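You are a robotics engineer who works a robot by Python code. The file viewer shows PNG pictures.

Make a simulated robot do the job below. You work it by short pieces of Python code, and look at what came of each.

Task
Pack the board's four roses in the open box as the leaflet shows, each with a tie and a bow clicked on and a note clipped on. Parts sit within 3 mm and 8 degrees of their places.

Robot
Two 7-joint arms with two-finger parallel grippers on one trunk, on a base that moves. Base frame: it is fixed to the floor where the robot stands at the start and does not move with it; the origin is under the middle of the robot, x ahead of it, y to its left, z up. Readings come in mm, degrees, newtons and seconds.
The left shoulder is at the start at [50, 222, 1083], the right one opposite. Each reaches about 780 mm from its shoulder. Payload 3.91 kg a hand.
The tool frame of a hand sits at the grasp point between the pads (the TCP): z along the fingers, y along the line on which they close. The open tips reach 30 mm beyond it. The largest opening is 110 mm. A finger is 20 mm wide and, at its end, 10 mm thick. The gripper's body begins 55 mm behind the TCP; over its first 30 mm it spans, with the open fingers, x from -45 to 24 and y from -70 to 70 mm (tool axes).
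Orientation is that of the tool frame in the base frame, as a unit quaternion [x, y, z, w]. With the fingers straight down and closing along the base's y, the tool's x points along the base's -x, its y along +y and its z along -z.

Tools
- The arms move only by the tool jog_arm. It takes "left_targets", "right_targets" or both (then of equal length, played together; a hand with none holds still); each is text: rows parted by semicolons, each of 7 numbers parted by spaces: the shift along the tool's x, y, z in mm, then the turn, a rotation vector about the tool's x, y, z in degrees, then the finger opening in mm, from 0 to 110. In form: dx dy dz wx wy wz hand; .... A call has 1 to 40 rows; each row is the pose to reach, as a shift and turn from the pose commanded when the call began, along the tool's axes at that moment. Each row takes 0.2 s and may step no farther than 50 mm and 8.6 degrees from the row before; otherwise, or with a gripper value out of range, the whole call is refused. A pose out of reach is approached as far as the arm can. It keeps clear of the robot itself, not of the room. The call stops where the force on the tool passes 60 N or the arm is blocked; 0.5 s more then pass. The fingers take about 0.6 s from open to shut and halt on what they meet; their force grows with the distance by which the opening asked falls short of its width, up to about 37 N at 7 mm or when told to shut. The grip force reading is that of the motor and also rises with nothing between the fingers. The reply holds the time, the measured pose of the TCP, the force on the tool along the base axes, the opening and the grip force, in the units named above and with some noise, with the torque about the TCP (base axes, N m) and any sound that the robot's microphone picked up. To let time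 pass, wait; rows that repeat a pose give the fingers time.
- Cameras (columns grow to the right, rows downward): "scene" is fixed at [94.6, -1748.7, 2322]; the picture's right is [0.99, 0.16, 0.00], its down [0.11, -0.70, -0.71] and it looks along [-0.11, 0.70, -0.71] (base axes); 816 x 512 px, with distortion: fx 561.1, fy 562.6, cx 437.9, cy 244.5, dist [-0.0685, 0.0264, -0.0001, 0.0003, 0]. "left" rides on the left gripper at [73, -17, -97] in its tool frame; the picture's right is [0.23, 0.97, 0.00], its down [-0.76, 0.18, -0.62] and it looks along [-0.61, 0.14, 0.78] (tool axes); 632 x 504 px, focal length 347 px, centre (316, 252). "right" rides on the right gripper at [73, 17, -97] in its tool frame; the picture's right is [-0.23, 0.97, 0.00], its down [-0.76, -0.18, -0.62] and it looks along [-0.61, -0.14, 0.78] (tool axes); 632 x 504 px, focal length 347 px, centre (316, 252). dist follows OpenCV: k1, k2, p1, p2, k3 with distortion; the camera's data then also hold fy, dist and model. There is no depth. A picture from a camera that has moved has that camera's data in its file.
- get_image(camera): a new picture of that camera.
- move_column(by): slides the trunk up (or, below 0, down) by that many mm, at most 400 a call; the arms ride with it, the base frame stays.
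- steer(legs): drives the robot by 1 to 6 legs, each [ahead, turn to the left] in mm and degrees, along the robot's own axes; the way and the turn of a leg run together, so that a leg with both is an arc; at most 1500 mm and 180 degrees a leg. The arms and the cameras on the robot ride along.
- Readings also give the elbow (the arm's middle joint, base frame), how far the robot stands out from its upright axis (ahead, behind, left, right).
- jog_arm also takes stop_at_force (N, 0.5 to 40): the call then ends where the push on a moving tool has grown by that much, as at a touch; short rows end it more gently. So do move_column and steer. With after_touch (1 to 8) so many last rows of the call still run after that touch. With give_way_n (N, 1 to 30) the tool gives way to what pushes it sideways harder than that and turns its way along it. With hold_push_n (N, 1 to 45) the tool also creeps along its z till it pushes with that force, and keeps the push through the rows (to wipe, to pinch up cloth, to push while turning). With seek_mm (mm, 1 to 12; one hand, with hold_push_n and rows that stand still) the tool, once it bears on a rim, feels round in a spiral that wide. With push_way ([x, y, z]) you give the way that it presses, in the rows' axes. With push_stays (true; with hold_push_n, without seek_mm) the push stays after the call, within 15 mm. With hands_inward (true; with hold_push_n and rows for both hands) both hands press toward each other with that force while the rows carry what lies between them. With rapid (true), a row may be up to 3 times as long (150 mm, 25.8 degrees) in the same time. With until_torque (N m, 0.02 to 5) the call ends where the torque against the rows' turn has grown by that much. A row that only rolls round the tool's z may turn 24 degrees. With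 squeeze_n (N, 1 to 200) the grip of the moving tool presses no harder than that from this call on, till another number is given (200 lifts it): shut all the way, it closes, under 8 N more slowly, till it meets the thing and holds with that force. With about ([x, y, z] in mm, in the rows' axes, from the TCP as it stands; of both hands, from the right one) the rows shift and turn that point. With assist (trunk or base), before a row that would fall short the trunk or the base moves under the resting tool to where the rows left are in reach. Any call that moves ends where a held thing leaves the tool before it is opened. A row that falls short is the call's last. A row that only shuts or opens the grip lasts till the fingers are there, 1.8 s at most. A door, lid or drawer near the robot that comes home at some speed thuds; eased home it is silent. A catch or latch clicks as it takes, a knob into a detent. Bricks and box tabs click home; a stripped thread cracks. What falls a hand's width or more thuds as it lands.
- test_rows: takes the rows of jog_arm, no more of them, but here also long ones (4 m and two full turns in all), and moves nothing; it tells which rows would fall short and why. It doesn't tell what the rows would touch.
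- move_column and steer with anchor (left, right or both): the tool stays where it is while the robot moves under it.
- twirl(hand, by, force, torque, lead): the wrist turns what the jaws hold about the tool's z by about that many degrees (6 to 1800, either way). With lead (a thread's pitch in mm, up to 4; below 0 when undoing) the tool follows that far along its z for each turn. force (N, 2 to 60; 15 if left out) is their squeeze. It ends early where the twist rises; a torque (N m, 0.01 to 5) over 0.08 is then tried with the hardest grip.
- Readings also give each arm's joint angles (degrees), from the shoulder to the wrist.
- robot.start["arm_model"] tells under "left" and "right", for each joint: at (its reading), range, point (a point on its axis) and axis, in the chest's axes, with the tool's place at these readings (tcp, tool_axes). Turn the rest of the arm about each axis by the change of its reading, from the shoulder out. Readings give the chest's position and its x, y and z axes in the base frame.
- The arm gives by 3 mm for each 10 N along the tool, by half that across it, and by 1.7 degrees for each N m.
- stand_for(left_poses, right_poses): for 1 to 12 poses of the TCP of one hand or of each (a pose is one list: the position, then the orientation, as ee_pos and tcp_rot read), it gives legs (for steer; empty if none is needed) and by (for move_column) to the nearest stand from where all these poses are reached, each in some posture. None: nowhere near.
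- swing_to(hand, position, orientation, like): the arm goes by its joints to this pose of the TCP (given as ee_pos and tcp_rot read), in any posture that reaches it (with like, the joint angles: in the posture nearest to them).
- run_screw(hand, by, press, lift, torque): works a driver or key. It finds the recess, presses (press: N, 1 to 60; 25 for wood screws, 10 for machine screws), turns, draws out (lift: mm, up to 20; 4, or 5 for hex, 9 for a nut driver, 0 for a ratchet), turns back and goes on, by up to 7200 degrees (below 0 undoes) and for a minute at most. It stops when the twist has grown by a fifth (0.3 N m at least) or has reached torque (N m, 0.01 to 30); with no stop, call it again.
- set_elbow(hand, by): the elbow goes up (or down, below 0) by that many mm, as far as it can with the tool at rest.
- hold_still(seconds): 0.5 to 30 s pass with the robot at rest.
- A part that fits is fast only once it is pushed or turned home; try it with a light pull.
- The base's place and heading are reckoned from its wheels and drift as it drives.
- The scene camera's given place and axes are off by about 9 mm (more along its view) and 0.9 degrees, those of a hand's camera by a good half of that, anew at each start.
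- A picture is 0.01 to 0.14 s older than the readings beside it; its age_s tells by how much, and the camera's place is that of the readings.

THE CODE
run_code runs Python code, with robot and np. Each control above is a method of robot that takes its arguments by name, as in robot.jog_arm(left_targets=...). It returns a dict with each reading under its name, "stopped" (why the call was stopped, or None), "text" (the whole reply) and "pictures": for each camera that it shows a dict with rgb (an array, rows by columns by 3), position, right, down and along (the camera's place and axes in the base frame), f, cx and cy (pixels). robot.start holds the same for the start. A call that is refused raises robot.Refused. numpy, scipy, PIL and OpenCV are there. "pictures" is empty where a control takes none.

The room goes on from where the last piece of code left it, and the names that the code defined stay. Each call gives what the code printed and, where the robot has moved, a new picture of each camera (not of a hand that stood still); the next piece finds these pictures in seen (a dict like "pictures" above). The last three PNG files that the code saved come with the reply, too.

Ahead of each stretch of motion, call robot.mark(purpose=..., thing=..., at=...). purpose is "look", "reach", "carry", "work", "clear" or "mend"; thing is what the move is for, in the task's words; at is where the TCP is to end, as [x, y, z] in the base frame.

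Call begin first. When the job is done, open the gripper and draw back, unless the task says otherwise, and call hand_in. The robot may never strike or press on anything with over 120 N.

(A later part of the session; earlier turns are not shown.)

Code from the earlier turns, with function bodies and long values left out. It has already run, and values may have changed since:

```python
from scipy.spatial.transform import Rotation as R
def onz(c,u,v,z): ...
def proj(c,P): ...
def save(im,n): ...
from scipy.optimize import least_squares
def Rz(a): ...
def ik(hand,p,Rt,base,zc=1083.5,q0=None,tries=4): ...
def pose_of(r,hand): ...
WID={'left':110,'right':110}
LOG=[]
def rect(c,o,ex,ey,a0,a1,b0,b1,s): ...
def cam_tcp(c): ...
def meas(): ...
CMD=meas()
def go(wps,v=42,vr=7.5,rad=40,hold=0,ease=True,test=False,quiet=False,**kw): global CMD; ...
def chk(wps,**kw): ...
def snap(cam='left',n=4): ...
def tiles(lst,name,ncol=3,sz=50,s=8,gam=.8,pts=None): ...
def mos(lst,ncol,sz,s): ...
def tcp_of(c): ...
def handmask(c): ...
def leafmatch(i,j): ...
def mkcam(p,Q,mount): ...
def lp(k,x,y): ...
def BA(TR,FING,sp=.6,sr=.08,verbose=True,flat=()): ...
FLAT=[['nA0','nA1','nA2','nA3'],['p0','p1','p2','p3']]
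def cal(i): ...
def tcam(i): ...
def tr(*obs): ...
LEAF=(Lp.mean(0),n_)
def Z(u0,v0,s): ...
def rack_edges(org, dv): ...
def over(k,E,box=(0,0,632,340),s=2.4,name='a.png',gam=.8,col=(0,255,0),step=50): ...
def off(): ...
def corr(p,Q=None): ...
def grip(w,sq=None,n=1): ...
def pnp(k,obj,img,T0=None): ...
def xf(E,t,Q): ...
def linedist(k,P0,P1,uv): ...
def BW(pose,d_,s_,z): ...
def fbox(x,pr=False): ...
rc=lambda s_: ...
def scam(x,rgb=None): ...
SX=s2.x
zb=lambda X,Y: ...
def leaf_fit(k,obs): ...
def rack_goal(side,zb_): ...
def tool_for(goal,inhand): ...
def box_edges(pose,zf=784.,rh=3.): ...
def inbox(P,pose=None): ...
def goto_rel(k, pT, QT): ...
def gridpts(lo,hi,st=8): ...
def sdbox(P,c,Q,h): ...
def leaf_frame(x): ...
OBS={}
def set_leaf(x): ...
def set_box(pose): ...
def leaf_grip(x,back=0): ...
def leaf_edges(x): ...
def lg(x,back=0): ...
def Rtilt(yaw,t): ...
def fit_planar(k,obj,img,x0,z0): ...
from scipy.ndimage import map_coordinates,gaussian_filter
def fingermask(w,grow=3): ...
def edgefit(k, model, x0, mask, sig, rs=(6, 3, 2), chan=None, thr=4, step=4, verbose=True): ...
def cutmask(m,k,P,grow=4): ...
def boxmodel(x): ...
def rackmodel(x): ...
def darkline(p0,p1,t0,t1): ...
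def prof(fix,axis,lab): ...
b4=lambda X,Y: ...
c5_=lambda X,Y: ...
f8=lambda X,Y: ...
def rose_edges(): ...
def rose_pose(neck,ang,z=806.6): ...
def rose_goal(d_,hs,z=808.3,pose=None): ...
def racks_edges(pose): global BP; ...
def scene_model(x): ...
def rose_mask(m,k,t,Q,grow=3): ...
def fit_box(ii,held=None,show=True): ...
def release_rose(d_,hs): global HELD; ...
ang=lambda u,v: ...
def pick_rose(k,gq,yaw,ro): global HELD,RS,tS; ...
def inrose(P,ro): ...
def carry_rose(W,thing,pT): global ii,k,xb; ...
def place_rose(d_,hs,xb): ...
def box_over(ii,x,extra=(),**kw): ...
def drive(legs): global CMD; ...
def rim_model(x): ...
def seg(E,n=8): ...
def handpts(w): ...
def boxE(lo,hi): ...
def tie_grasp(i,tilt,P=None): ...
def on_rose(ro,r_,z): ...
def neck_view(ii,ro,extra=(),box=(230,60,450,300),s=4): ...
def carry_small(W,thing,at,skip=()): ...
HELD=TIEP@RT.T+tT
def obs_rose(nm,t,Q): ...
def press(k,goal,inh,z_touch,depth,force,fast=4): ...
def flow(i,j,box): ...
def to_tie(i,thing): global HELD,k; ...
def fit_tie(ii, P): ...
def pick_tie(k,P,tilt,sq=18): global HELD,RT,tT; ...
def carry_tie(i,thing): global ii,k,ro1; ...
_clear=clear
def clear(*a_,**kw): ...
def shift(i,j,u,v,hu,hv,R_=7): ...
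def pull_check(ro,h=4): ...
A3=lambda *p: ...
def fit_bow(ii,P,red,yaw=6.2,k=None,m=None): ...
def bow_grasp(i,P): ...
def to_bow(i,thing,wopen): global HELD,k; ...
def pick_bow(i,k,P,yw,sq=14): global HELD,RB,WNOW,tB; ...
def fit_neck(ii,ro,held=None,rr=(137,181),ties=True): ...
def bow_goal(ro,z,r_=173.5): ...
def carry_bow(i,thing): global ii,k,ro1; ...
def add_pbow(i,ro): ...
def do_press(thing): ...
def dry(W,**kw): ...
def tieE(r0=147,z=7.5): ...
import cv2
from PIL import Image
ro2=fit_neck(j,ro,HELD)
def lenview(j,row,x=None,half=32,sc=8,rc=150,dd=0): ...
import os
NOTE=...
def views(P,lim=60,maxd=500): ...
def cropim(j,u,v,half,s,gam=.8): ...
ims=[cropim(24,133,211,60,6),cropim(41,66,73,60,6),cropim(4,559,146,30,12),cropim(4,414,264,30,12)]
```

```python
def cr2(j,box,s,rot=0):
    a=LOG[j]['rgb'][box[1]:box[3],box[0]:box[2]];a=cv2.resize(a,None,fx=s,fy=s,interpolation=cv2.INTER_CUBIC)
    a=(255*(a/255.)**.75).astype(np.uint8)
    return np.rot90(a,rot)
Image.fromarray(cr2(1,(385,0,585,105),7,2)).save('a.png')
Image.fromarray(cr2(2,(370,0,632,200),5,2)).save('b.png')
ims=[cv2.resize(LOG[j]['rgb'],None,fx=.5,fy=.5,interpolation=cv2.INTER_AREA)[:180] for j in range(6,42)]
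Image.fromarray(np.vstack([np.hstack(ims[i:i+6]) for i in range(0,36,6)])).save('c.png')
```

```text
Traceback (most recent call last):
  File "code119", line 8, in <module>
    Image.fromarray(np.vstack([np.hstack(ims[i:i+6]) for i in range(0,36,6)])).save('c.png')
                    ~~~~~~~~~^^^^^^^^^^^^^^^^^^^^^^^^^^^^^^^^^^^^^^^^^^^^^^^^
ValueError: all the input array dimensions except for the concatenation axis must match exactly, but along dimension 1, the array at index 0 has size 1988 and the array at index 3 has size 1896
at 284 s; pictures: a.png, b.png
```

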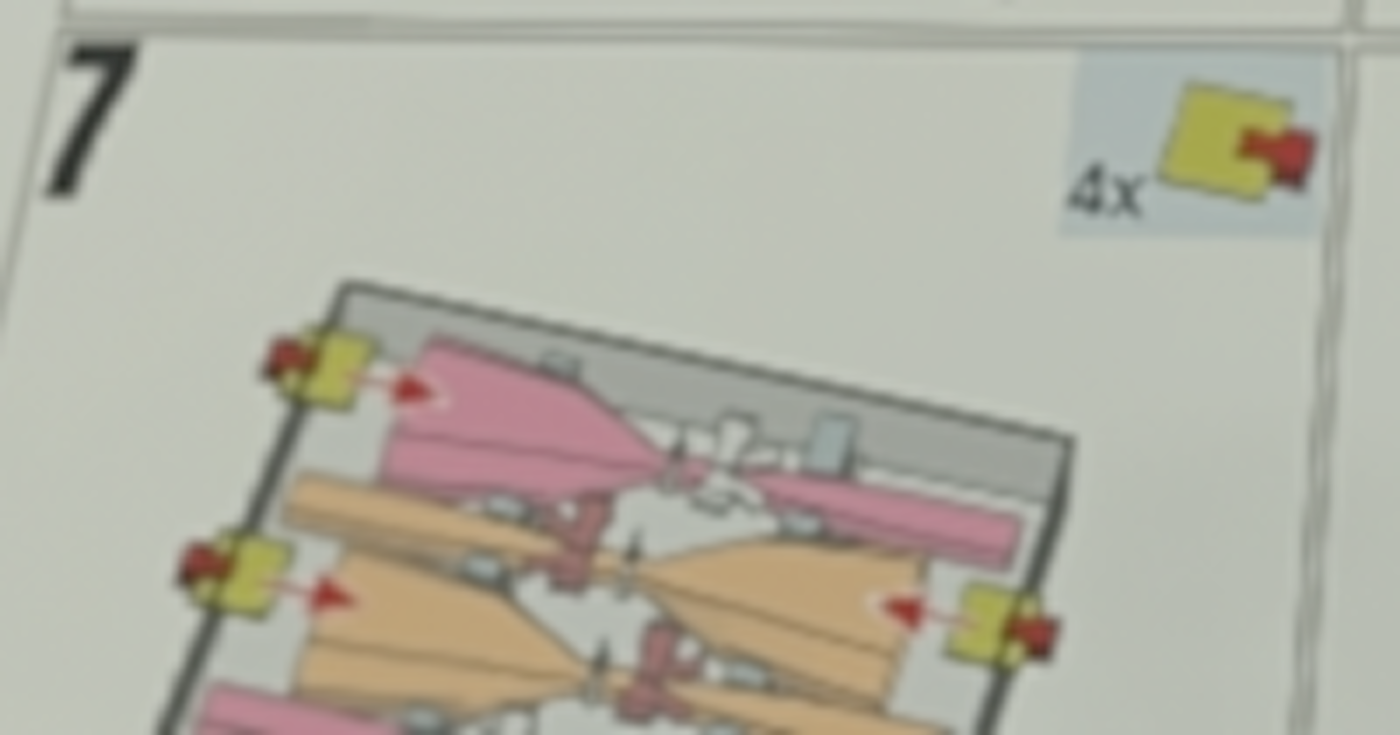

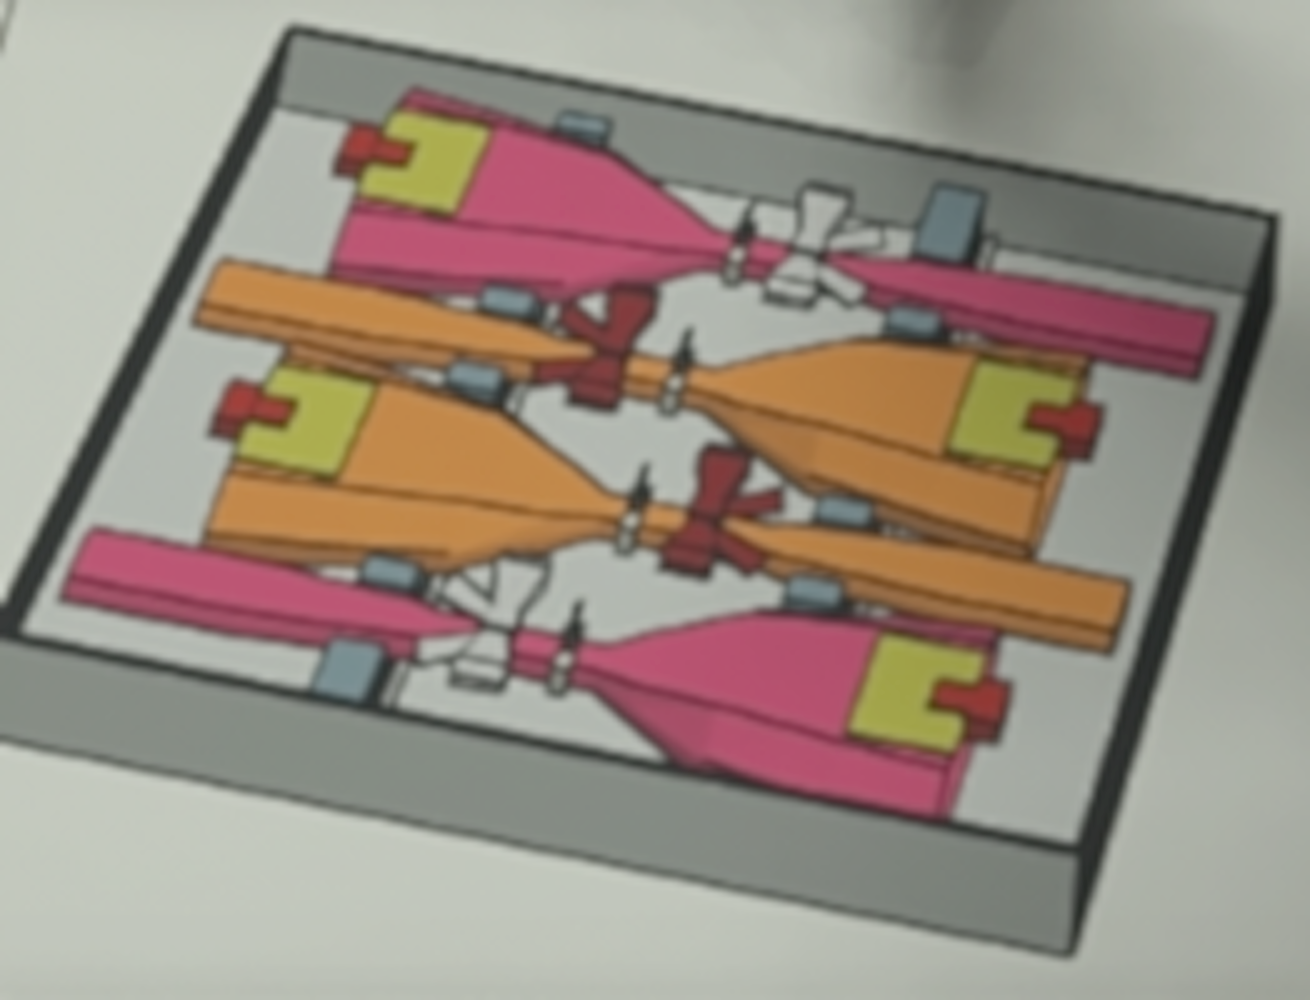

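```python
# note frame: origin at card's peg-side edge centre, on card top; +x along card (away from peg)
def npts(g):
    a,b,bl,bw,bt,tl,tw,tt,h=g
    return dict(c0l=(0,b/2,0),c0r=(0,-b/2,0),c1l=(a,b/2,0),c1r=(a,-b/2,0),bfl=(0,bw/2,bt),bfr=(0,-bw/2,bt),brl=(-bl,bw/2,bt),brr=(-bl,-bw/2,bt),tl=(tl,tw/2,tt),tr=(tl,-tw/2,tt),bbl=(-bl,bw/2,-h),bbr=(-bl,-bw/2,-h))
O={41:dict(c0l=(60.2,43.8),c0r=(12.2,77),c1l=(116.2,109.2),brl=(21.3,34.3),bfl=(41,56.7),bfr=(21.8,68.5),bbl=(31.3,30.5),tl=(61.5,81.3),tr=(50.7,88.7)),
   24:dict(c1l=(138,170.7),c0l=(111.7,216.7),c0r=(169.7,247.7),bfl=(128.8,230.7),bfr=(150.5,241.8),brl=(122.2,241),brr=(143.7,251.8),tl=(143.8,215.7),tr=(156.7,222.7))}
def res_(x):
    g=x[:9];N=npts(g);o=[]
    for n,(j,ob) in enumerate(O.items()):
        px,py,yw,dz=x[9+4*n:13+4*n];kj=cal(j)
        for nm,uv in ob.items():o+=list(proj(kj,np.array([px,py,787+g[8]+dz])+Rz(yw)@np.array(N[nm]))[0]-(np.array(uv)-.4))
        o.append(dz*.5)
    return o
s=least_squares(res_,[40,40,12,15,3,12,9,2,7.5,855,-190,186,0,855,-190,186,0]);np.set_printoptions(precision=2,suppress=True);print(s.x,np.abs(s.fun).max())
print(OBS['leaflet'],OBS['riser'],OBS['wall'])
```

```text
[  41.41   41.11   11.88   15.18    4.28   14.42    9.11    0.86    4.57
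  851.81 -182.07  161.91   -0.4   852.24 -184.84  160.14    0.47] 1.4522505030846418
(array([ 907.07, -446.19,  960.54]), array([[-0.11,  0.5 , -0.86],
       [ 0.99,  0.05, -0.09],
       [ 0.  ,  0.87,  0.5 ]]), array([211. , 152. ,   2.5])) (array([ 925., -437.,  805.]), array([[ 0.99, -0.1 ,  0.  ],
       [ 0.1 ,  0.99,  0.  ],
       [ 0.  ,  0.  ,  1.  ]]), array([ 90., 222.,  26.])) (array([1068.,    0., 1000.]), array([[ 0.99, -0.1 ,  0.  ],
       [ 0.1 ,  0.99,  0.  ],
       [ 0.  ,  0.  ,  1.  ]]), array([  55., 1500., 1000.]))
at 284 s; pictures: none, as the robot has not moved
```

```python
G0=np.array([41,41,12,15,4,14,9,.9,5.5])
def fit_pose(j,ob,x0,g=G0,kj=None):
    kj=cal(j) if kj is None else kj;N=npts(g)
    f=lambda x:np.concatenate([proj(kj,np.array([x[0],x[1],787+g[8]])+Rz(x[2])@np.array(N[n]))[0]-(np.array(uv)-.4) for n,uv in ob.items()])
    s=least_squares(f,x0);return s.x,np.abs(s.fun).max()
# crops: panel3 origin (529,116) s=12 at y0=720 ; panel4 origin (384,234) s=12 at x0=720,y0=720
p3=lambda x,y:(529+x/12,116+(y-720)/12);p4=lambda x,y:(384+(x-720)/12,234+(y-720)/12)
print('B',fit_pose(4,dict(c1l=p3(20,1122),c0l=p3(300,1410),tl=p3(393,1168),tr=p3(505,1080),bfl=p3(462,1318),bfr=p3(648,1170),brl=p3(543,1392)),[555,-210,6]))
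print('A',fit_pose(4,dict(c1l=p4(805,1125),c0l=p4(1082,1305),c0r=p4(1382,1065),c1r=p4(1107,865),tl=p4(1103,1157),tr=p4(1168,1103),brl=p4(1257,1298),brr=p4(1365,1212)),[535,-28,6]))
fr=[robot.get_image(camera='scene')['pictures']['scene']['rgb'].astype(float) for _ in range(8)];avn=np.mean(fr,0)
ks=scam(SX,avn.astype(np.uint8));print(ks.keys())
def scrop(im,u,v,h,s):
    return cv2.resize((255*(im[v-h:v+h,u-h:u+h]/255.)**.7).astype(np.uint8),None,fx=s,fy=s,interpolation=cv2.INTER_CUBIC)
Image.fromarray(np.hstack([scrop(avn,696,186,16,24),scrop(avn,626,264,16,24)])).save('a.png')
```

```text
B (array([ 552.52, -212.43,    5.85]), np.float64(0.7039548225176304))
A (array([532.98, -26.72,   5.97]), np.float64(0.6649014696831728))
dict_keys(['position', 'right', 'down', 'along', 'f', 'cx', 'cy', 'fy', 'dist', 'model', 'age_s', 'rgb'])
at 284 s; pictures: a.png
```

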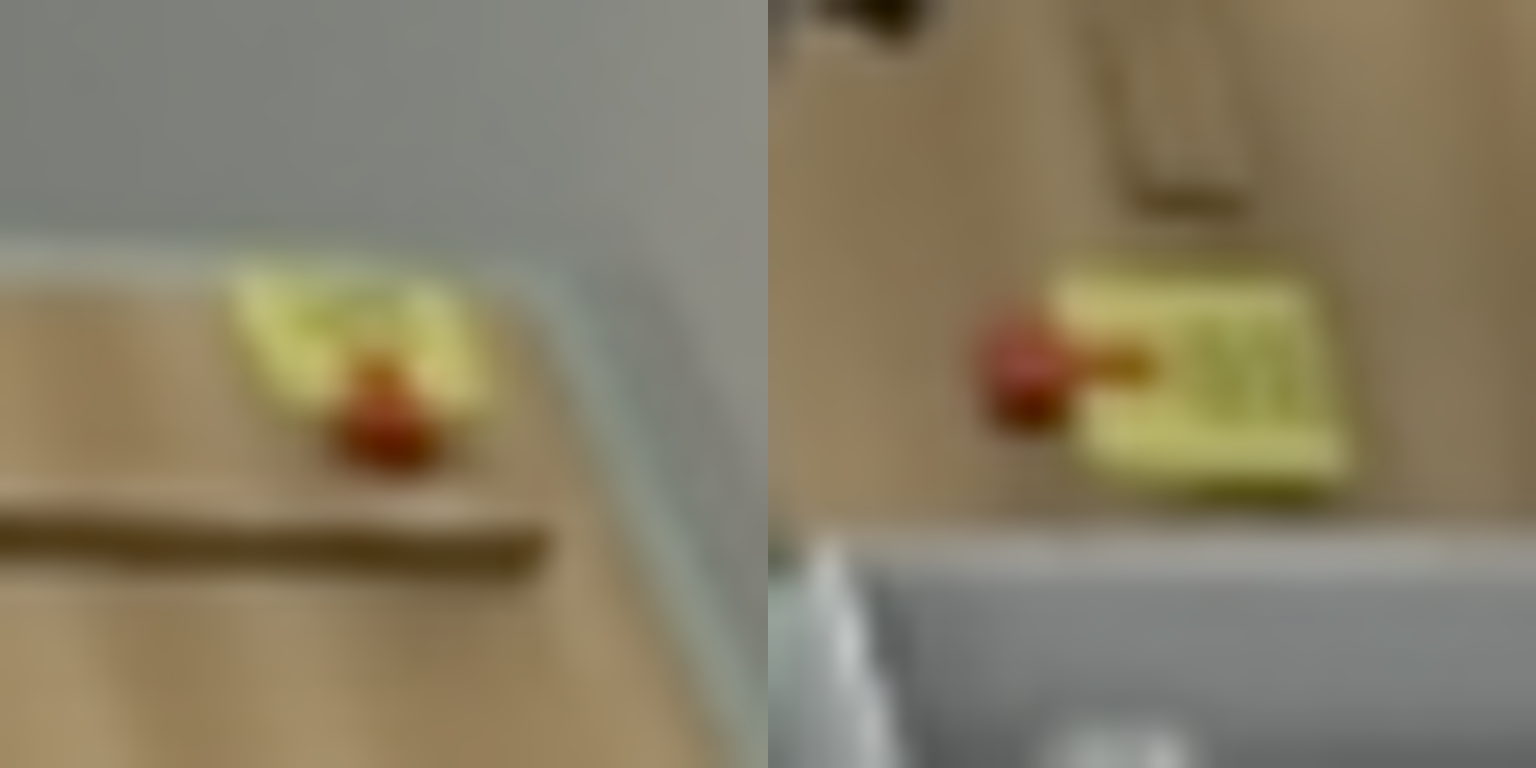

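```python
add_pbow(3,ro2)
ZB=787.;NH=5.5
def note_grasp(Np,nyaw,typ,t,gap=1.3,cl=1.5):
    Q=Rtilt(nyaw+(180 if typ>0 else 0),t);al=np.radians(-t*typ)
    cz=-NH+gap+10*abs(np.sin(al));u=np.array([np.sin(al),np.cos(al)]);wv=np.array([np.cos(al),-np.sin(al)])
    card=np.array([[x,z] for x in np.arange(0,41,.5) for z in(-2,0)])
    for cx in np.arange(-2,-20,-.1):
        d=card-[cx,cz];a=d@u;b=np.abs(d@wv)-10
        dist=np.hypot(np.maximum(-a,0),np.maximum(b,0)).min()
        if dist>=cl:break
    tip=np.array(Np)+Rz(nyaw)@[cx,0,cz]
    return tip-Q[:,2]*30,Q
NA=np.array([533,-26.7,ZB+NH]);pg,Qg=note_grasp(NA,6,1,-20);print(pg,Qg[:,2])
for nm,(Np,ny,typ,t,hd) in dict(A=(NA,6,1,-20,-28.5),B=([552.5,-212.4,792.5],6,-1,25,-52),C=([852,-183,792.5],161,-1,32,-52),D=([905,295,792.5],96,1,38,-52)).items():
    p_,Q_=note_grasp(Np,ny,typ,t);e,q=ik('left',p_,Q_,[187.2,-208.3,hd],zc=1091,q0=[66,100,-90,110,-80,60,0]);print(nm,p_,round(e,1),q.round())
wopen=56
W=[(CMD[0]+[0,0,35],None,wopen),(CMD[0]+[-15,40,70],None,wopen),([610,-120,890],Rtilt(170,-12),40),(pg+[8,0,42],Qg,34)]
WID['left']=56;HELD_=HELD;HELD=None
rows=dry(W,rad=50,vr=8);_clear(W,rad=50,skip=('table',));WID['left']=0;HELD=HELD_
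```

```text
[530.67 -26.94 819.91] [-0.34 -0.04 -0.94]
A [530.67 -26.94 819.91] 0.0 [ 65.  94. -88. 132. -85.  78.  69.]
B [ 552.48 -212.4   819.72] 0.0 [ 66.  93. -90. 132. -79.  69. -89.]
C [ 849.17 -182.02  819.04] 0.0 [  69.   96.  -93.  107. -126.   48.   62.]
D [907.14 274.64 818.1 ] 12.7 [ 27.  75.  -8.   8.  30. -69. -97.]
17 rows; last -436.98 144.31 -190.89 1.11 -33.42 -88.94 34.00
every row is in reach
clearance {'hand-pbow3': (2.7, 0.02), 'hand-placed3_2': (4.1, 0.02), 'hand-placed3_1': (5.2, 0.02), 'hand-box far': (6.0, 0.02), 'hand-placed3_3': (9.9, 0.02), 'hand-placed3_0': (15.9, 0.02), 'hand-ptie1': (20.3, 0.02), 'hand-placed3_4': (21.5, 0.02), 'hand-ptie0': (22.5, 0.02), 'hand-placed1_5': (23.2, 0.02), 'hand-placed1_4': (24.0, 0.02), 'hand-rack-1': (32.0, 0.02), 'hand-placed1_3': (34.4, 0.02), 'hand-pbow1': (34.6, 0.02)}
at 284 s; pictures: scene
```

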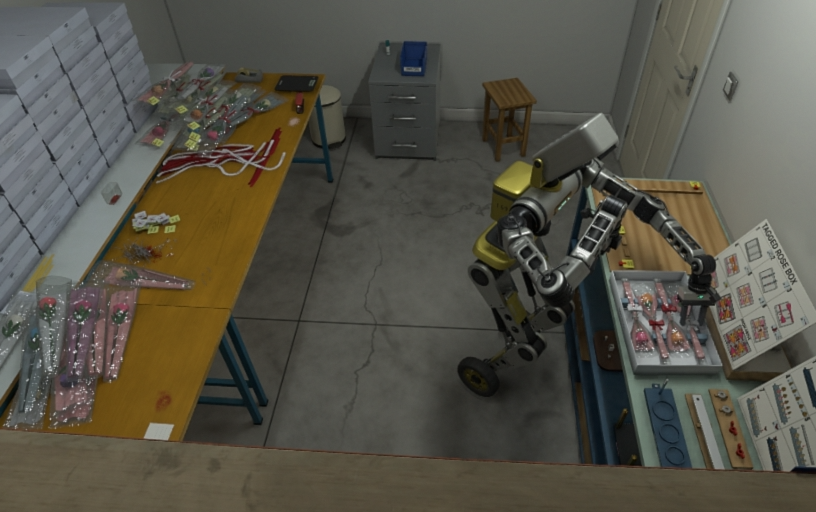

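```python
robot.mark(purpose='clear',thing='white bow',at=(CMD[0]+[0,0,50]).tolist())
r=grip(56);HELD=None
robot.mark(purpose='reach',thing='note',at=pg.tolist())
r=go(W,rad=50,vr=8,test=True);c=snap();iA=len(LOG)-1;k=cal(iA)
def noteE(g=G0):
    a,b,bl,bw,bt,tl,tw,tt,h=g
    sq=lambda x0,x1,w,z:[(A3(x0,-w/2,z),A3(x1,-w/2,z)),(A3(x1,-w/2,z),A3(x1,w/2,z)),(A3(x1,w/2,z),A3(x0,w/2,z)),(A3(x0,w/2,z),A3(x0,-w/2,z))]
    return sq(0,a,b,0)+sq(-bl,0,bw,bt)+sq(0,tl,tw,tt)
_=over(k,xf(noteE(),NA,Rz(6)),box=(230,70,420,260),s=5,step=20)
```

```text
t 284.4 stop None | p [ 753.2 -479.   845.3] yaw 98.3 z [0.055, -0.366, -0.929] | F [-0.7, -0.5, -0.3] T [-0.02, 0.0, 0.0] w 56.4 g 0.2 | q [74.8, 6.2, -69.3, 44.7, -107.1, 71.4, -19.1] elb [599.6, -160.1, 1020.1] base [187.2, -208.3, -28.5]
    left joints allow a turn about the tool's z of: [150.0, -190.0] / stops so far: 1
t 288.5 stop None | p [540.8 -29.2 863.6] yaw -174.4 z [-0.347, -0.035, -0.937] | F [-0.8, 0.5, 0.2] T [0.0, 0.03, 0.01] w 36.2 g 0.0 | q [51.4, 95.0, -65.0, 131.9, -77.2, 84.6, 69.3] elb [477.3, 226.1, 1103.8] base [187.2, -208.3, -28.5]
    left joints allow a turn about the tool's z of: [240.0, -100.0] / stops so far: 1
    cmd [538.67 -26.95 861.91] meas-cmd [ 2.6  -1.36  0.71] [-0.16, 0.35, -0.29]
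snap 88
at 288 s; pictures: scene, left, a.png
```

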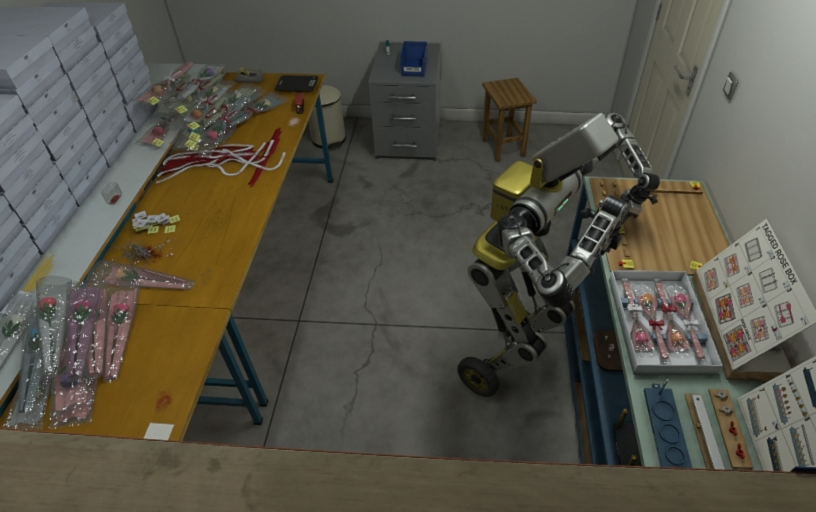

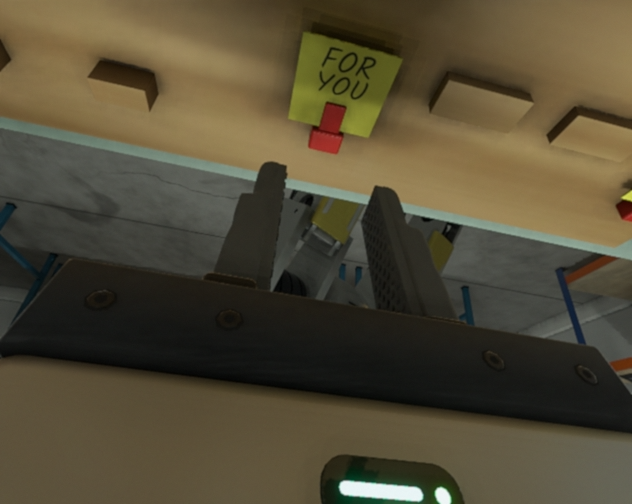

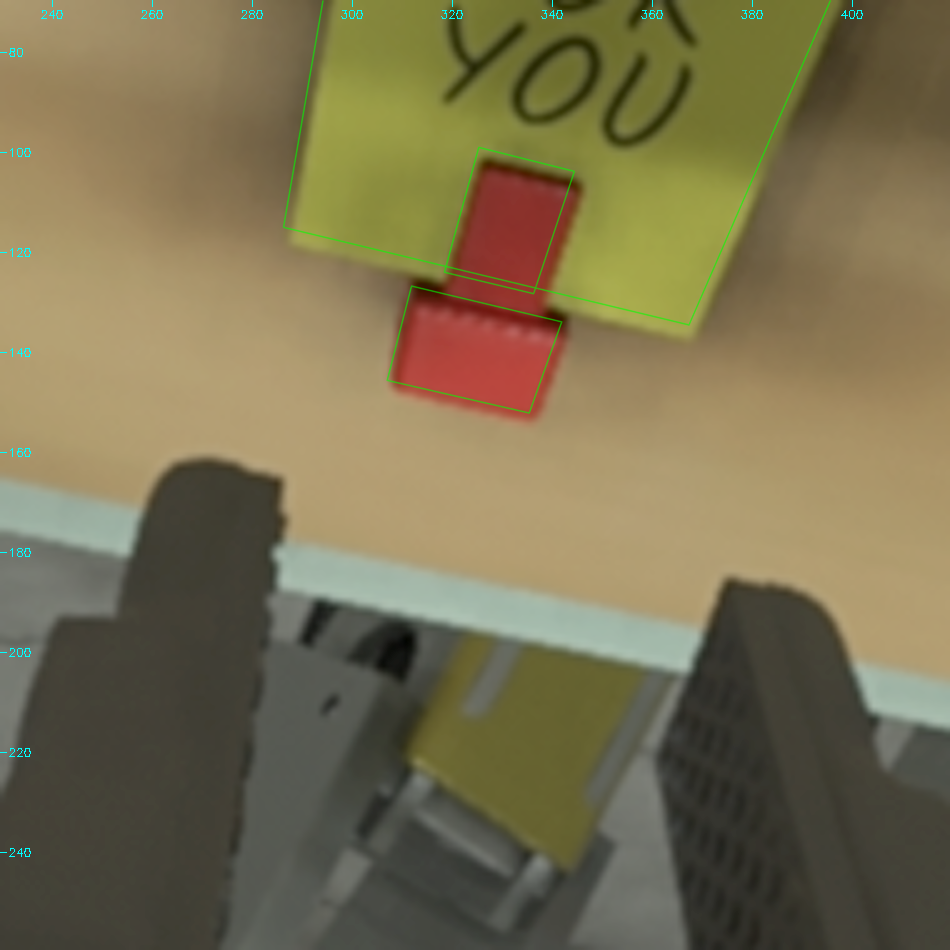

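```python
fr=[robot.get_image(camera='left')['pictures']['left']['rgb'].astype(float) for _ in range(6)]
LOG[iA]['rgb']=np.mean(fr,0).round().astype(np.uint8);k=cal(iA)
_=over(k,[],box=(275,5,425,165),s=8,step=10,gam=.6)
```

```text
at 288 s; pictures: a.png
```

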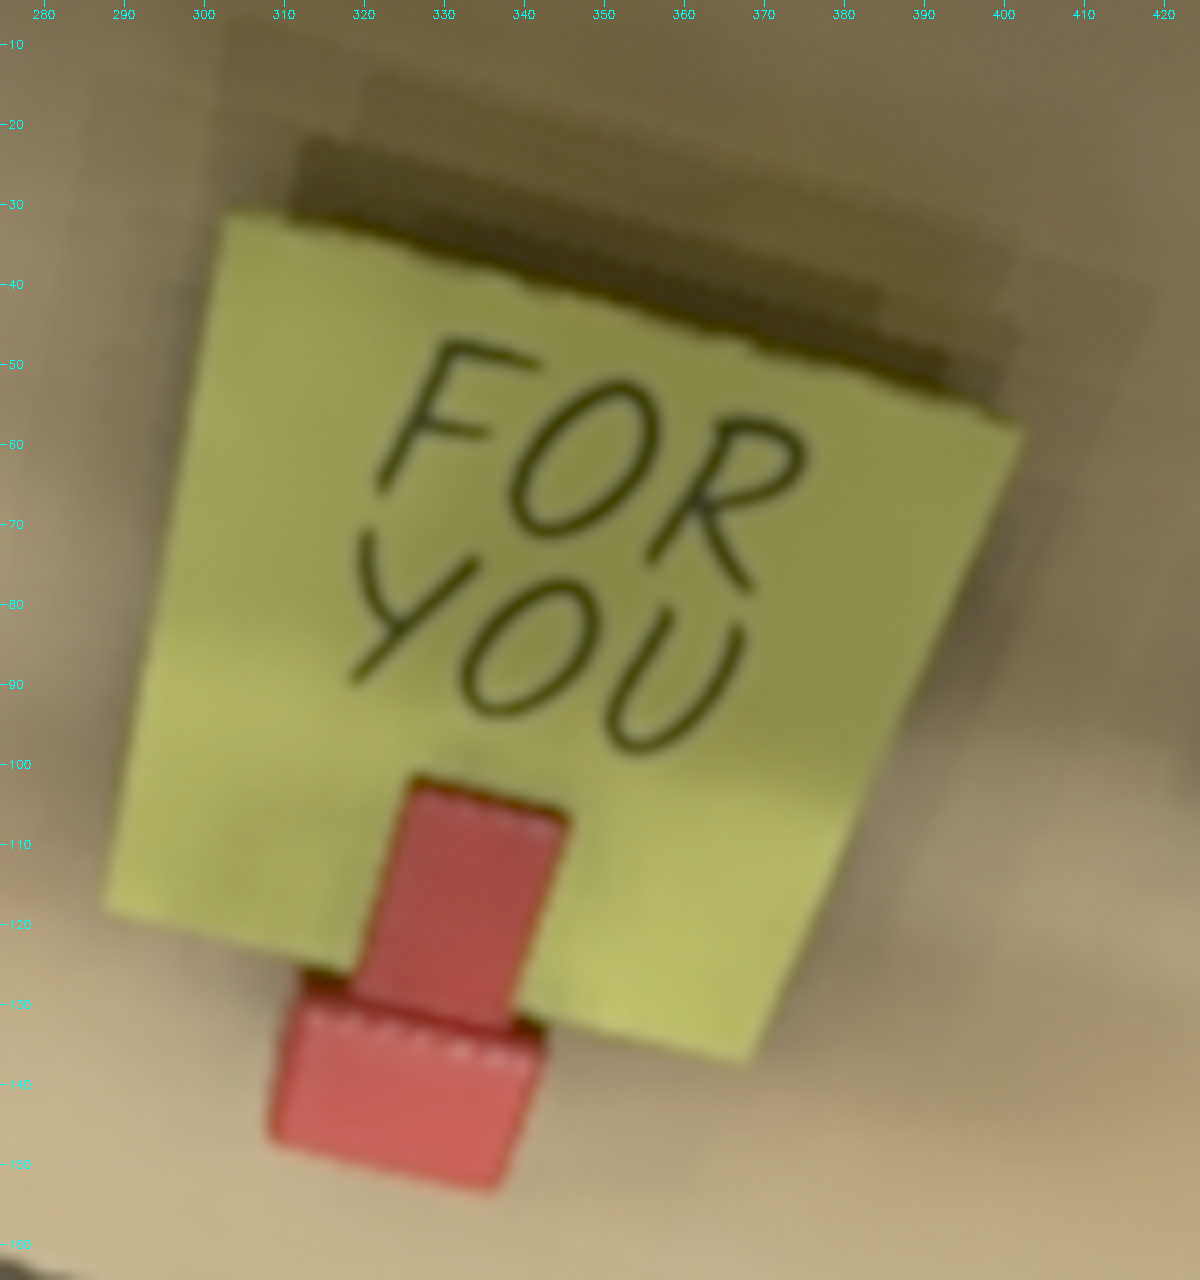

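```python
pq=lambda x,y:(275+x/8,5+y/8)
O[iA]=dict(c1l=pq(225,214),c1r=pq(1027,428),c0l=pq(104,910),c0r=pq(750,1064),tl=pq(410,786),tr=pq(571,826),bfl=pq(300,1000),bfr=pq(546,1058),brl=pq(268,1142),brr=pq(498,1194))
s=least_squares(res_,[40,40,12,15,3,12,9,2,7.5,855,-190,161,0,855,-190,161,0,533,-26,6,0]);print(s.x,np.abs(s.fun).max())
```

```text
[  41.44   41.38   11.78   15.35    4.     14.36    9.37    1.07    4.52
  851.82 -182.06  162.05   -0.25  852.36 -184.88  160.      0.48  530.48
  -28.09    6.21   -0.25] 1.3218795513649226
at 288 s; pictures: none, as the robot has not moved
```

```python
G0=np.array([41.4,41.4,11.8,15.3,4.,14.3,9.3,1.05,4.5]);NH=4.5
def notech(k):
    rgb=k['rgb'].astype(float);return (2*rgb[...,1]-rgb[...,0]-rgb[...,2])/(rgb.mean(2)+15)*100
def fit_note(j,P,Q,sig=(2,2,.01,2,.01,.01),k=None,rs=(5,3,2),g=None,search=4,verbose=True):
    k=cal(j) if k is None else k;m=fingermask(LOG[j]['w'],2);ch=notech(k);a,b,bl,bw,bt,tl,tw,tt,h=G0 if g is None else g
    def pose(x):return P+x[:3],Q@R.from_rotvec([x[5],x[4],x[3]],degrees=True).as_matrix()
    def model(x):
        t,Qn=pose(x);W=lambda *p:t+Qn@A3(*p);ex,ey=Qn[:,0],Qn[:,1]
        return [(W(2,b/2,0),W(a-2,b/2,0),ey),(W(2,-b/2,0),W(a-2,-b/2,0),-ey),(W(a,-b/2+2,0),W(a,b/2-2,0),ex),(W(0,10,0),W(0,b/2-1.5,0),-ex),(W(0,-10,0),W(0,-b/2+1.5,0),-ex)]
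    x0=np.zeros(6)
    if search:
        E=model(x0);Pin=np.vstack([np.linspace(e[0],e[1],8)-e[2]*1.2 for e in E]);Po=np.vstack([np.linspace(e[0],e[1],8)+e[2]*1.2 for e in E]);best=None
        for dx in np.arange(-search,search+.1,1):
            for dy in np.arange(-search,search+.1,1):
                f=lambda G:map_coordinates(ch*(m>0),proj(k,G+[dx,dy,0])[:,::-1].T,order=1).mean()
                v=f(Pin)-f(Po)
                if best is None or v>best[0]:best=(v,dx,dy)
        x0[:2]=best[1:]
    x=edgefit(k,model,x0,m,np.array(sig,float),rs=rs,chan=ch,step=1.2,thr=4,verbose=verbose)
    return pose(x)
yawof=lambda Q:np.degrees(np.arctan2(Q[1,0],Q[0,0]))
PA,QA=fit_note(iA,np.array([530.5,-28.1,791.5]),Rz(6.2));print(PA,yawof(QA))
print(fit_note(iA,PA,QA,sig=(3,3,3,2,3,3)))
pg,Qg=note_grasp(PA,yawof(QA),1,-20);p,Q=goto_rel(k,pg,Qg);print(pg,p-CMD[0])
r=go([(p+[1,0,20],Q,30),(p+[0,0,7],Q,28)],v=14,rad=6,quiet=True)
def snapav(n=5):
    c=snap();j=len(LOG)-1
    fr=[robot.get_image(camera='left')['pictures']['left']['rgb'].astype(float) for _ in range(n)]
    LOG[j]['rgb']=np.mean(fr,0).round().astype(np.uint8);return j
iA2=snapav();k2=cal(iA2)
P2,Q2=fit_note(iA2,PA,QA);print(P2,yawof(Q2))
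print(fit_note(iA2,PA,QA,sig=(3,3,3,2,3,3)))
_=over(k2,xf(noteE(G0),P2,Q2),box=(250,70,420,240),s=6,step=20)
```

```text
edgefit [1.13, 0.27, 0.0, 0.03, -0.0, -0.0] n {0: 31, 1: 31, 2: 31, 3: 5} med px 0.68
[531.63 -27.83 791.5 ] 6.2337887049138265
edgefit [1.18, 0.51, 3.06, -0.3, 0.86, -0.18] n {0: 31, 1: 31, 2: 31, 3: 7, 4: 7} med px 0.19
(array([532.81, -27.31, 794.57]), array([[ 0.99, -0.1 ,  0.01],
       [ 0.1 ,  0.99,  0.  ],
       [-0.01, -0.  ,  1.  ]]))
[529.7  -28.04 819.92] [-11.57   0.27 -42.71]
    cmd [527.11 -26.68 826.2 ] meas-cmd [ 2.7  -1.35 -0.48] [0.18, 0.44, -0.15]
snap 89
edgefit [0.81, 0.17, 0.0, 0.23, -0.0, -0.0] n {0: 31, 1: 24, 2: 30} med px 0.51
[532.44 -27.65 791.51] 6.467689638822109
edgefit [1.96, 0.69, 2.77, -0.27, 0.78, 0.19] n {0: 31, 1: 31, 2: 31, 3: 7, 4: 7} med px 0.25
(array([533.58, -27.13, 794.27]), array([[ 0.99, -0.1 ,  0.01],
       [ 0.1 ,  0.99, -0.  ],
       [-0.01,  0.  ,  1.  ]]))
at 290 s; pictures: scene, left, a.png
```

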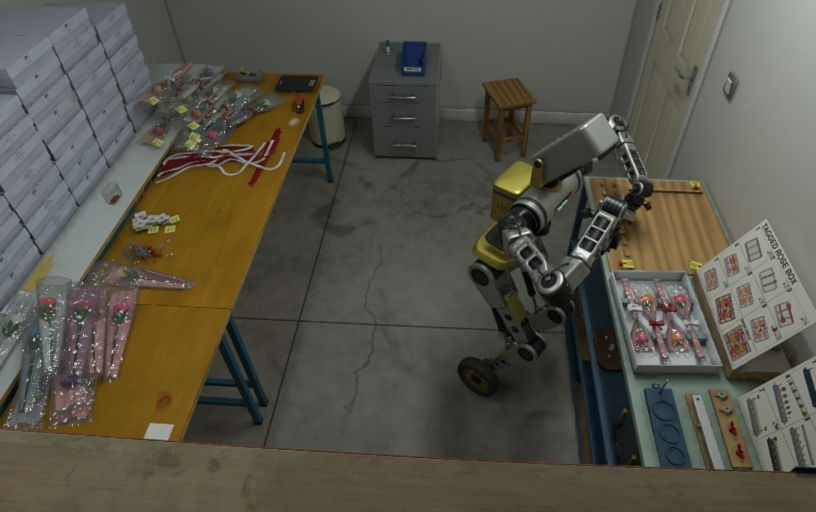

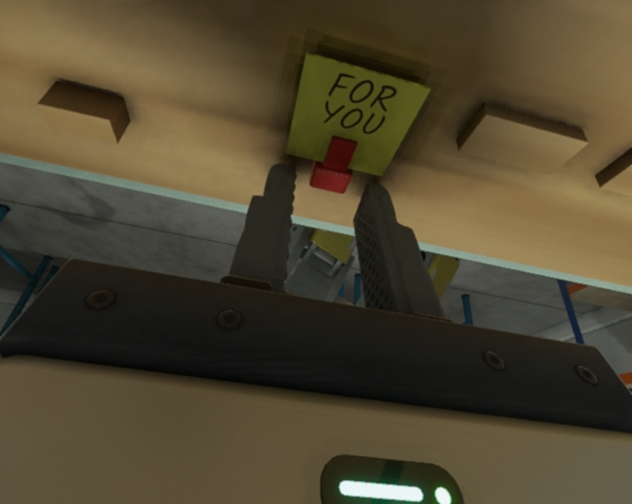

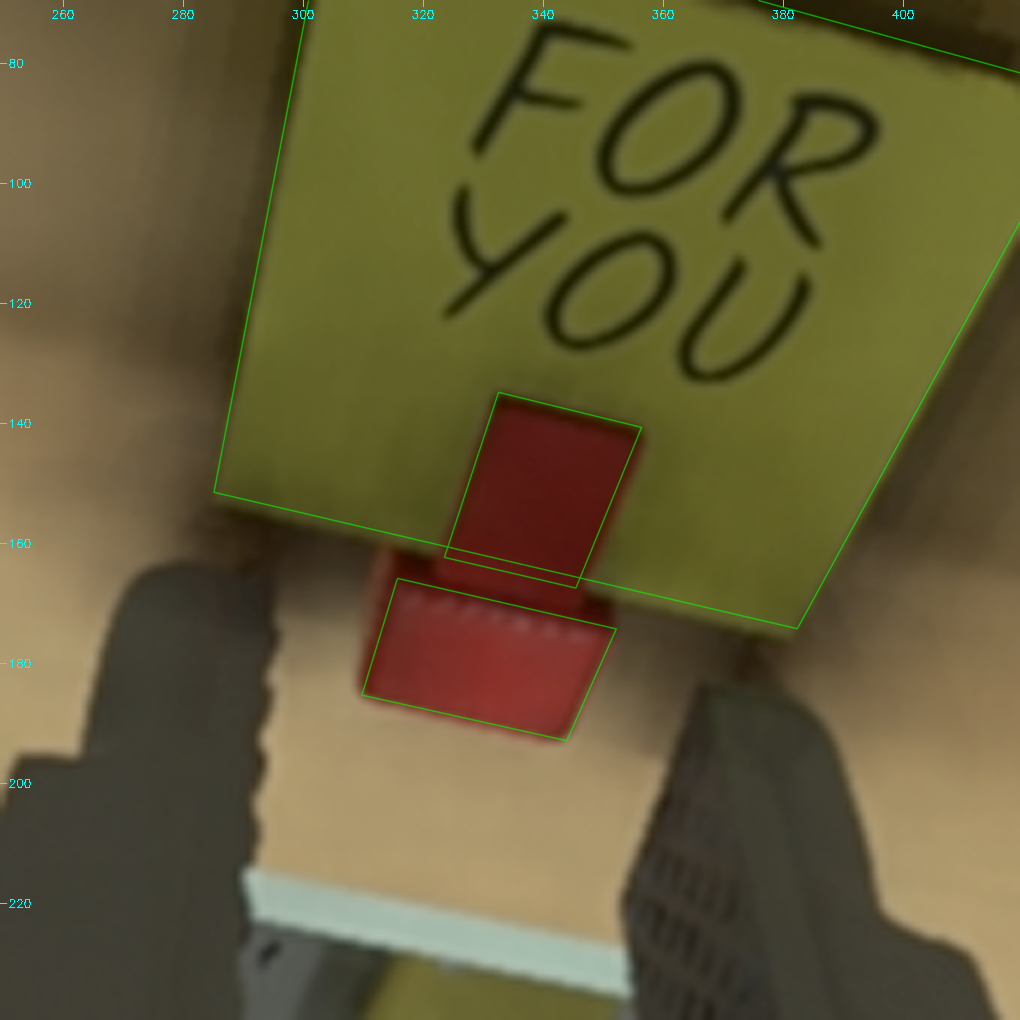

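```python
print(LOG[iA]['cmd'],LOG[iA]['tcp'],LOG[iA2]['cmd'],LOG[iA2]['tcp'])
out=[]
for j in(iA,iA2):
    kj=cal(j);Pj,Qj=fit_note(j,PA+[1.5,.5,3],QA,sig=(3,3,3,2,3,3),search=0)
    tj=kj['Rt'].T@(Pj-kj['tcp']);out.append((tj,kj['Rt'].T@Qj));print(j,'in tool',tj,'world',Pj,R.from_matrix(Qj).as_euler('zyx',degrees=True))
# scale about the camera
cam=tcam(iA)['position']
for s_ in(.96,.98,1,1.02):
    W_=[LOG[j]['cmd'][0]+LOG[j]['cmd'][1]@(cam+s_*(o[0]-cam)) for j,o in zip((iA,iA2),out)];print(s_,W_[0],W_[1]-W_[0])
```

```text
(array([538.67, -26.95, 861.91]), array([[ 0.93,  0.1 , -0.34],
       [ 0.1 , -0.99, -0.04],
       [-0.34, -0.  , -0.94]])) [540.8 -29.2 863.6] (array([527.11, -26.68, 826.2 ]), array([[ 0.94,  0.11, -0.34],
       [ 0.11, -0.99, -0.03],
       [-0.34, -0.  , -0.94]])) [529.5 -29.6 826.2]
edgefit [-0.3, 0.02, 0.08, -0.3, 0.85, -0.17] n {0: 31, 1: 31, 2: 31, 3: 7, 4: 7} med px 0.19
88 in tool [15.83 -2.09 66.68] world [532.82 -27.31 794.59] [ 5.93  0.82 -0.26]
edgefit [0.46, 0.2, -0.22, -0.27, 0.78, 0.2] n {0: 31, 1: 31, 2: 31, 3: 7, 4: 7} med px 0.24
89 in tool [14.39 -0.23 28.22] world [533.59 -27.13 794.28] [5.96 0.8  0.11]
0.96 [534.86 -24.48 799.47] [ 0.01 -0.16 -0.49]
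0.98 [532.72 -25.08 796.65] [ 0.27 -0.18  0.23]
1 [530.57 -25.69 793.84] [ 0.52 -0.19  0.95]
1.02 [528.43 -26.3  791.03] [ 0.78 -0.21  1.67]
at 290 s; pictures: none, as the robot has not moved
```

```python
for j in (4,5,65,66,iA,iA2):
    kj=cal(j);
    try:
        o=[]
        for zz in (791.5,794.5,797.5):
            P0_=np.array([533.,-27.3,794.5]);dv=P0_-kj['position'];Pz=kj['position']+dv*(zz-kj['position'][2])/dv[2]
            g=G0.copy();g[:2]*=(zz-kj['position'][2])/dv[2]
            Pj,Qj=fit_note(j,Pz,Rz(6),g=g,verbose=False,sig=(3,3,.01,1,.01,.01));o.append(Pj+Qj@[g[0]/2,0,0])
        print(j,LOG[j]['base'],kj['position'],*o)
    except Exception as e:print(j,e)
ims=[over(cal(65),xf(noteE(G0),np.array([533.,-27.3,794.5]),Rz(6)),box=(370,0,520,70),s=8,step=10,name=None),over(cal(66),xf(noteE(G0),np.array([533.,-27.3,794.5]),Rz(6)),box=(400,0,550,70),s=8,step=10,name=None)]
save(np.vstack(ims),'a.png')
```

```text
4 [186.9, -207.2, -52.1] [ 827.73 -140.86 1112.44] [554.82 -24.53 791.5 ] [557.37 -25.62 794.5 ] [559.92 -26.71 797.5 ]
5 [186.8, -207.2, -52.1] [ 860.93  173.58 1076.06] [554.75 -26.94 791.5 ] [557.97 -24.82 794.5 ] [561.2  -22.72 797.5 ]
65 [187.2, -208.3, -28.5] [603.24  30.66 984.2 ] [554.02 -25.56 791.5 ] [554.78 -24.68 794.5 ] [555.55 -23.81 797.5 ]
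66 [187.2, -208.3, -28.5] [599.96  33.87 949.54] [552.89 -26.12 791.5 ] [553.79 -24.98 794.5 ] [554.68 -23.84 797.5 ]
88 [187.2, -208.3, -28.5] [640.87   3.34 934.52] [551.75 -25.74 791.5 ] [553.62 -25.13 794.5 ] [555.49 -24.52 797.5 ]
89 [187.2, -208.3, -28.5] [628.88   3.59 898.36] [552.4  -25.65 791.5 ] [554.56 -24.83 794.5 ] [556.71 -24.01 797.5 ]
at 290 s; pictures: a.png
```

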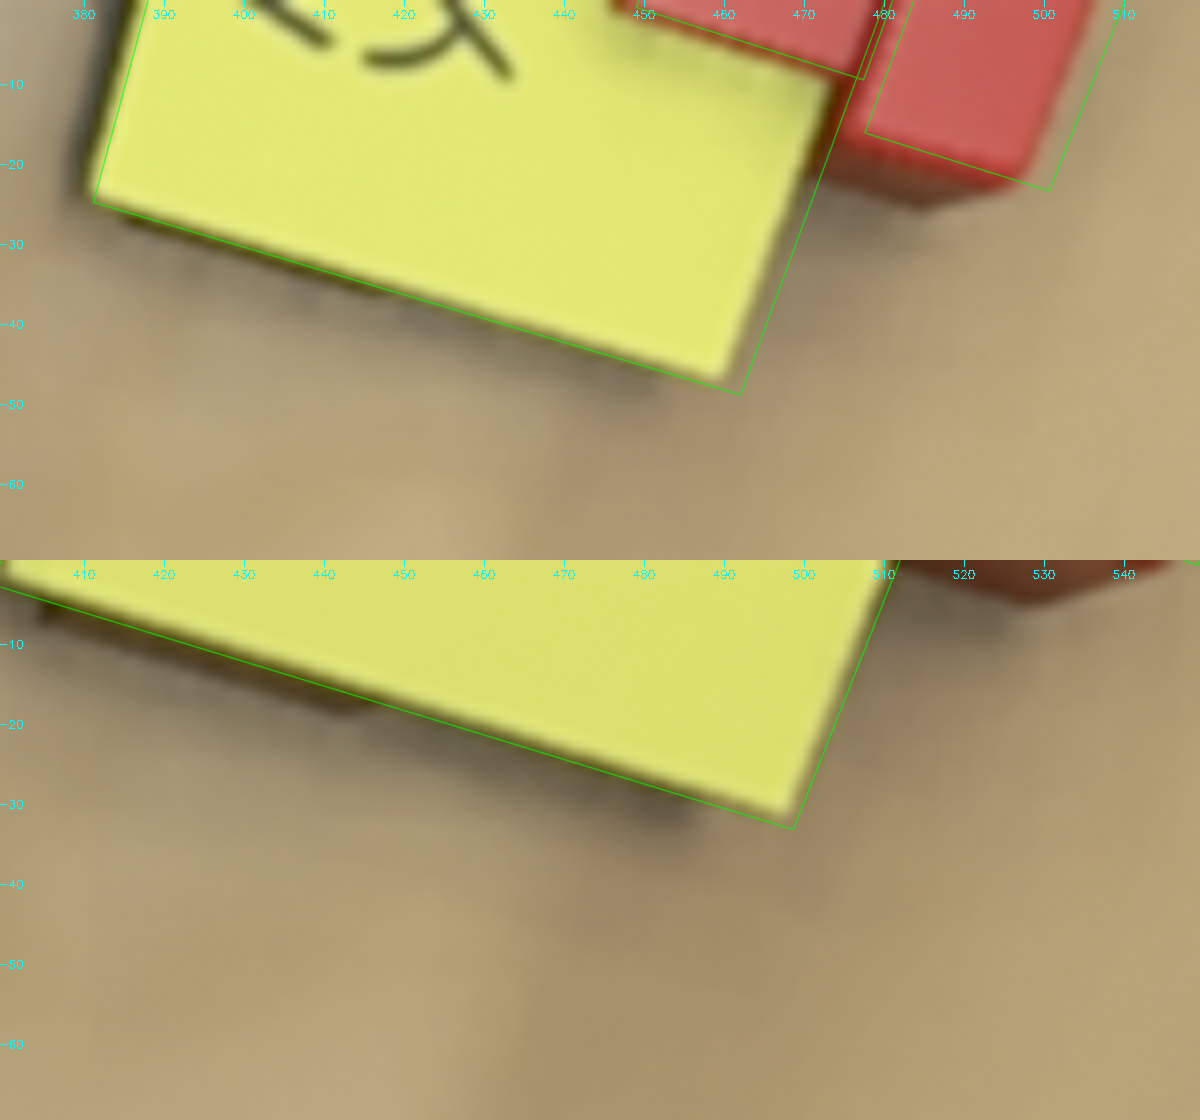

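```python
def vheight(kj,top,bot,ztop):
    T_=onz(kj,*top,ztop);zs=np.arange(775,800,.1);d=[np.linalg.norm(proj(kj,[T_[0],T_[1],z])[0]-bot) for z in zs];return T_,zs[np.argmin(d)],min(d)
print(vheight(cal(65),(497.3,22),(484,25.3),798.5))
print(vheight(cal(41),(20.9,33.9),(30.9,30.1),798.5))
# refit with card fixed at 40 and luminance corners, z free
def res2(x):
    g=np.r_[40,40,x[:7]];N=npts(g);o=[]
    for n,(j,ob) in enumerate(O.items()):
        px,py,yw,z=x[7+4*n:11+4*n];kj=cal(j)
        for nm,uv in ob.items():o+=list(proj(kj,np.array([px,py,z])+Rz(yw)@np.array(N[nm]))[0]-(np.array(uv)-.4))
    return o
s=least_squares(res2,[12,15,3,12,9,2,7.5,855,-190,161,795,855,-190,161,795,533,-26,6,795]);print(s.x,np.abs(s.fun).max())
_=over(cal(41),[],box=(0,20,70,90),s=14,step=10,gam=.5)
```

```text
(array([522.26, -20.85, 798.5 ]), np.float64(785.9000000000025), np.float64(0.1981778893138701))
(array([ 859.24, -194.5 ,  798.5 ]), np.float64(789.8000000000034), np.float64(1.8613400444068497))
[  11.39   14.81    3.86   13.87    9.04    1.06    4.37  848.93 -186.84
  162.04  798.79  846.08 -182.51  159.96  799.18  534.23  -27.02    6.2
  796.11] 1.3038854665666335
at 290 s; pictures: a.png
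```

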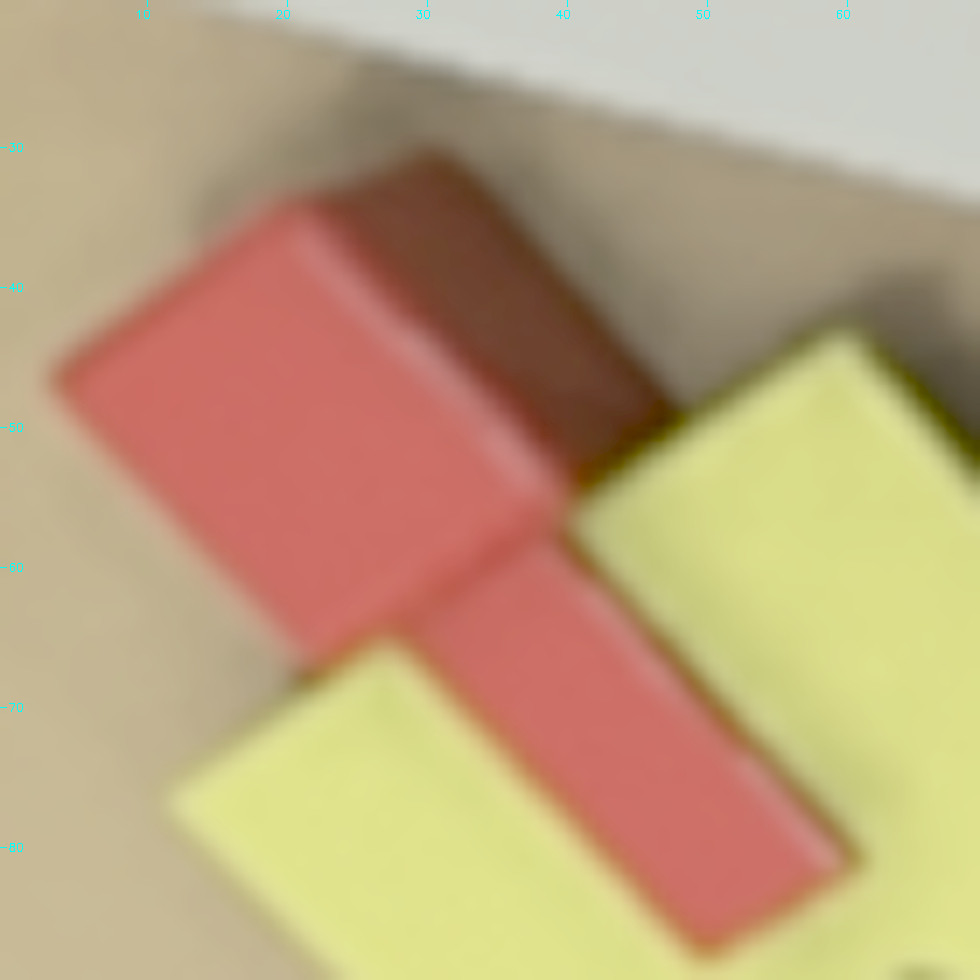

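```python
G0=np.array([41.1,41.1,11.7,15.,3.9,14.,9.2,1.05,8.]);NH=8.
P2,Q2=fit_note(iA2,np.array([533.6,-27.1,795.]),Rz(6),sig=(3,3,3,2,.01,.01),search=0);print(P2,yawof(Q2))
pg,Qg=note_grasp(P2,yawof(Q2),1,-20,gap=2);p,Q=goto_rel(k2,pg,Qg);print(pg,p-CMD[0])
r=go([(p,Q,26)],v=4,quiet=True,stop_at_force=5)
r=grip(0,25);WNOW=r['left_width']
iA3=snapav();k3=cal(iA3)
P3,Q3=fit_note(iA3,P2,Q2,sig=(3,3,3,2,3,3));print(P3,R.from_matrix(Q3).as_euler('zyx',degrees=True))
tN=k3['Rt'].T@(P3-k3['tcp']);RN=k3['Rt'].T@Q3;print(tN)
_=over(k3,xf(noteE(G0),P3,Q3),box=(250,50,460,230),s=5,step=20)
```

```text
edgefit [0.87, 0.21, -0.1, 0.1, 0.0, 0.0] n {0: 30, 1: 30, 2: 30, 3: 7, 4: 7} med px 0.26
[534.47 -26.89 794.9 ] 6.101578329556292
[531.55 -27.21 820.51] [ 1.74  0.82 -5.21]
    cmd [528.85 -25.86 820.99] meas-cmd [ 1.94 -2.09 -0.53] [0.13, 0.25, -0.2]
t 292.2 stop None | p [530.9 -29.3 820.9] yaw -174.1 z [-0.337, -0.037, -0.941] | F [0.5, -0.4, 0.3] T [0.02, -0.02, -0.01] w 15.0 g 24.2 | q [46.4, 93.7, -69.6, 132.0, -84.3, 77.2, 69.9] elb [477.9, 225.3, 1098.9] base [187.2, -208.3, -28.5]
    left joints allow a turn about the tool's z of: [240.0, -100.0] / stops so far: 1
snap 90
edgefit [3.08, -0.65, -0.72, 0.23, -0.74, 0.27] n {0: 28, 1: 28} med px 0.56
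[537.55 -27.54 794.18] [ 6.33 -0.71  0.35]
[15.19  0.36 22.54]
at 292 s; pictures: scene, left, a.png
```

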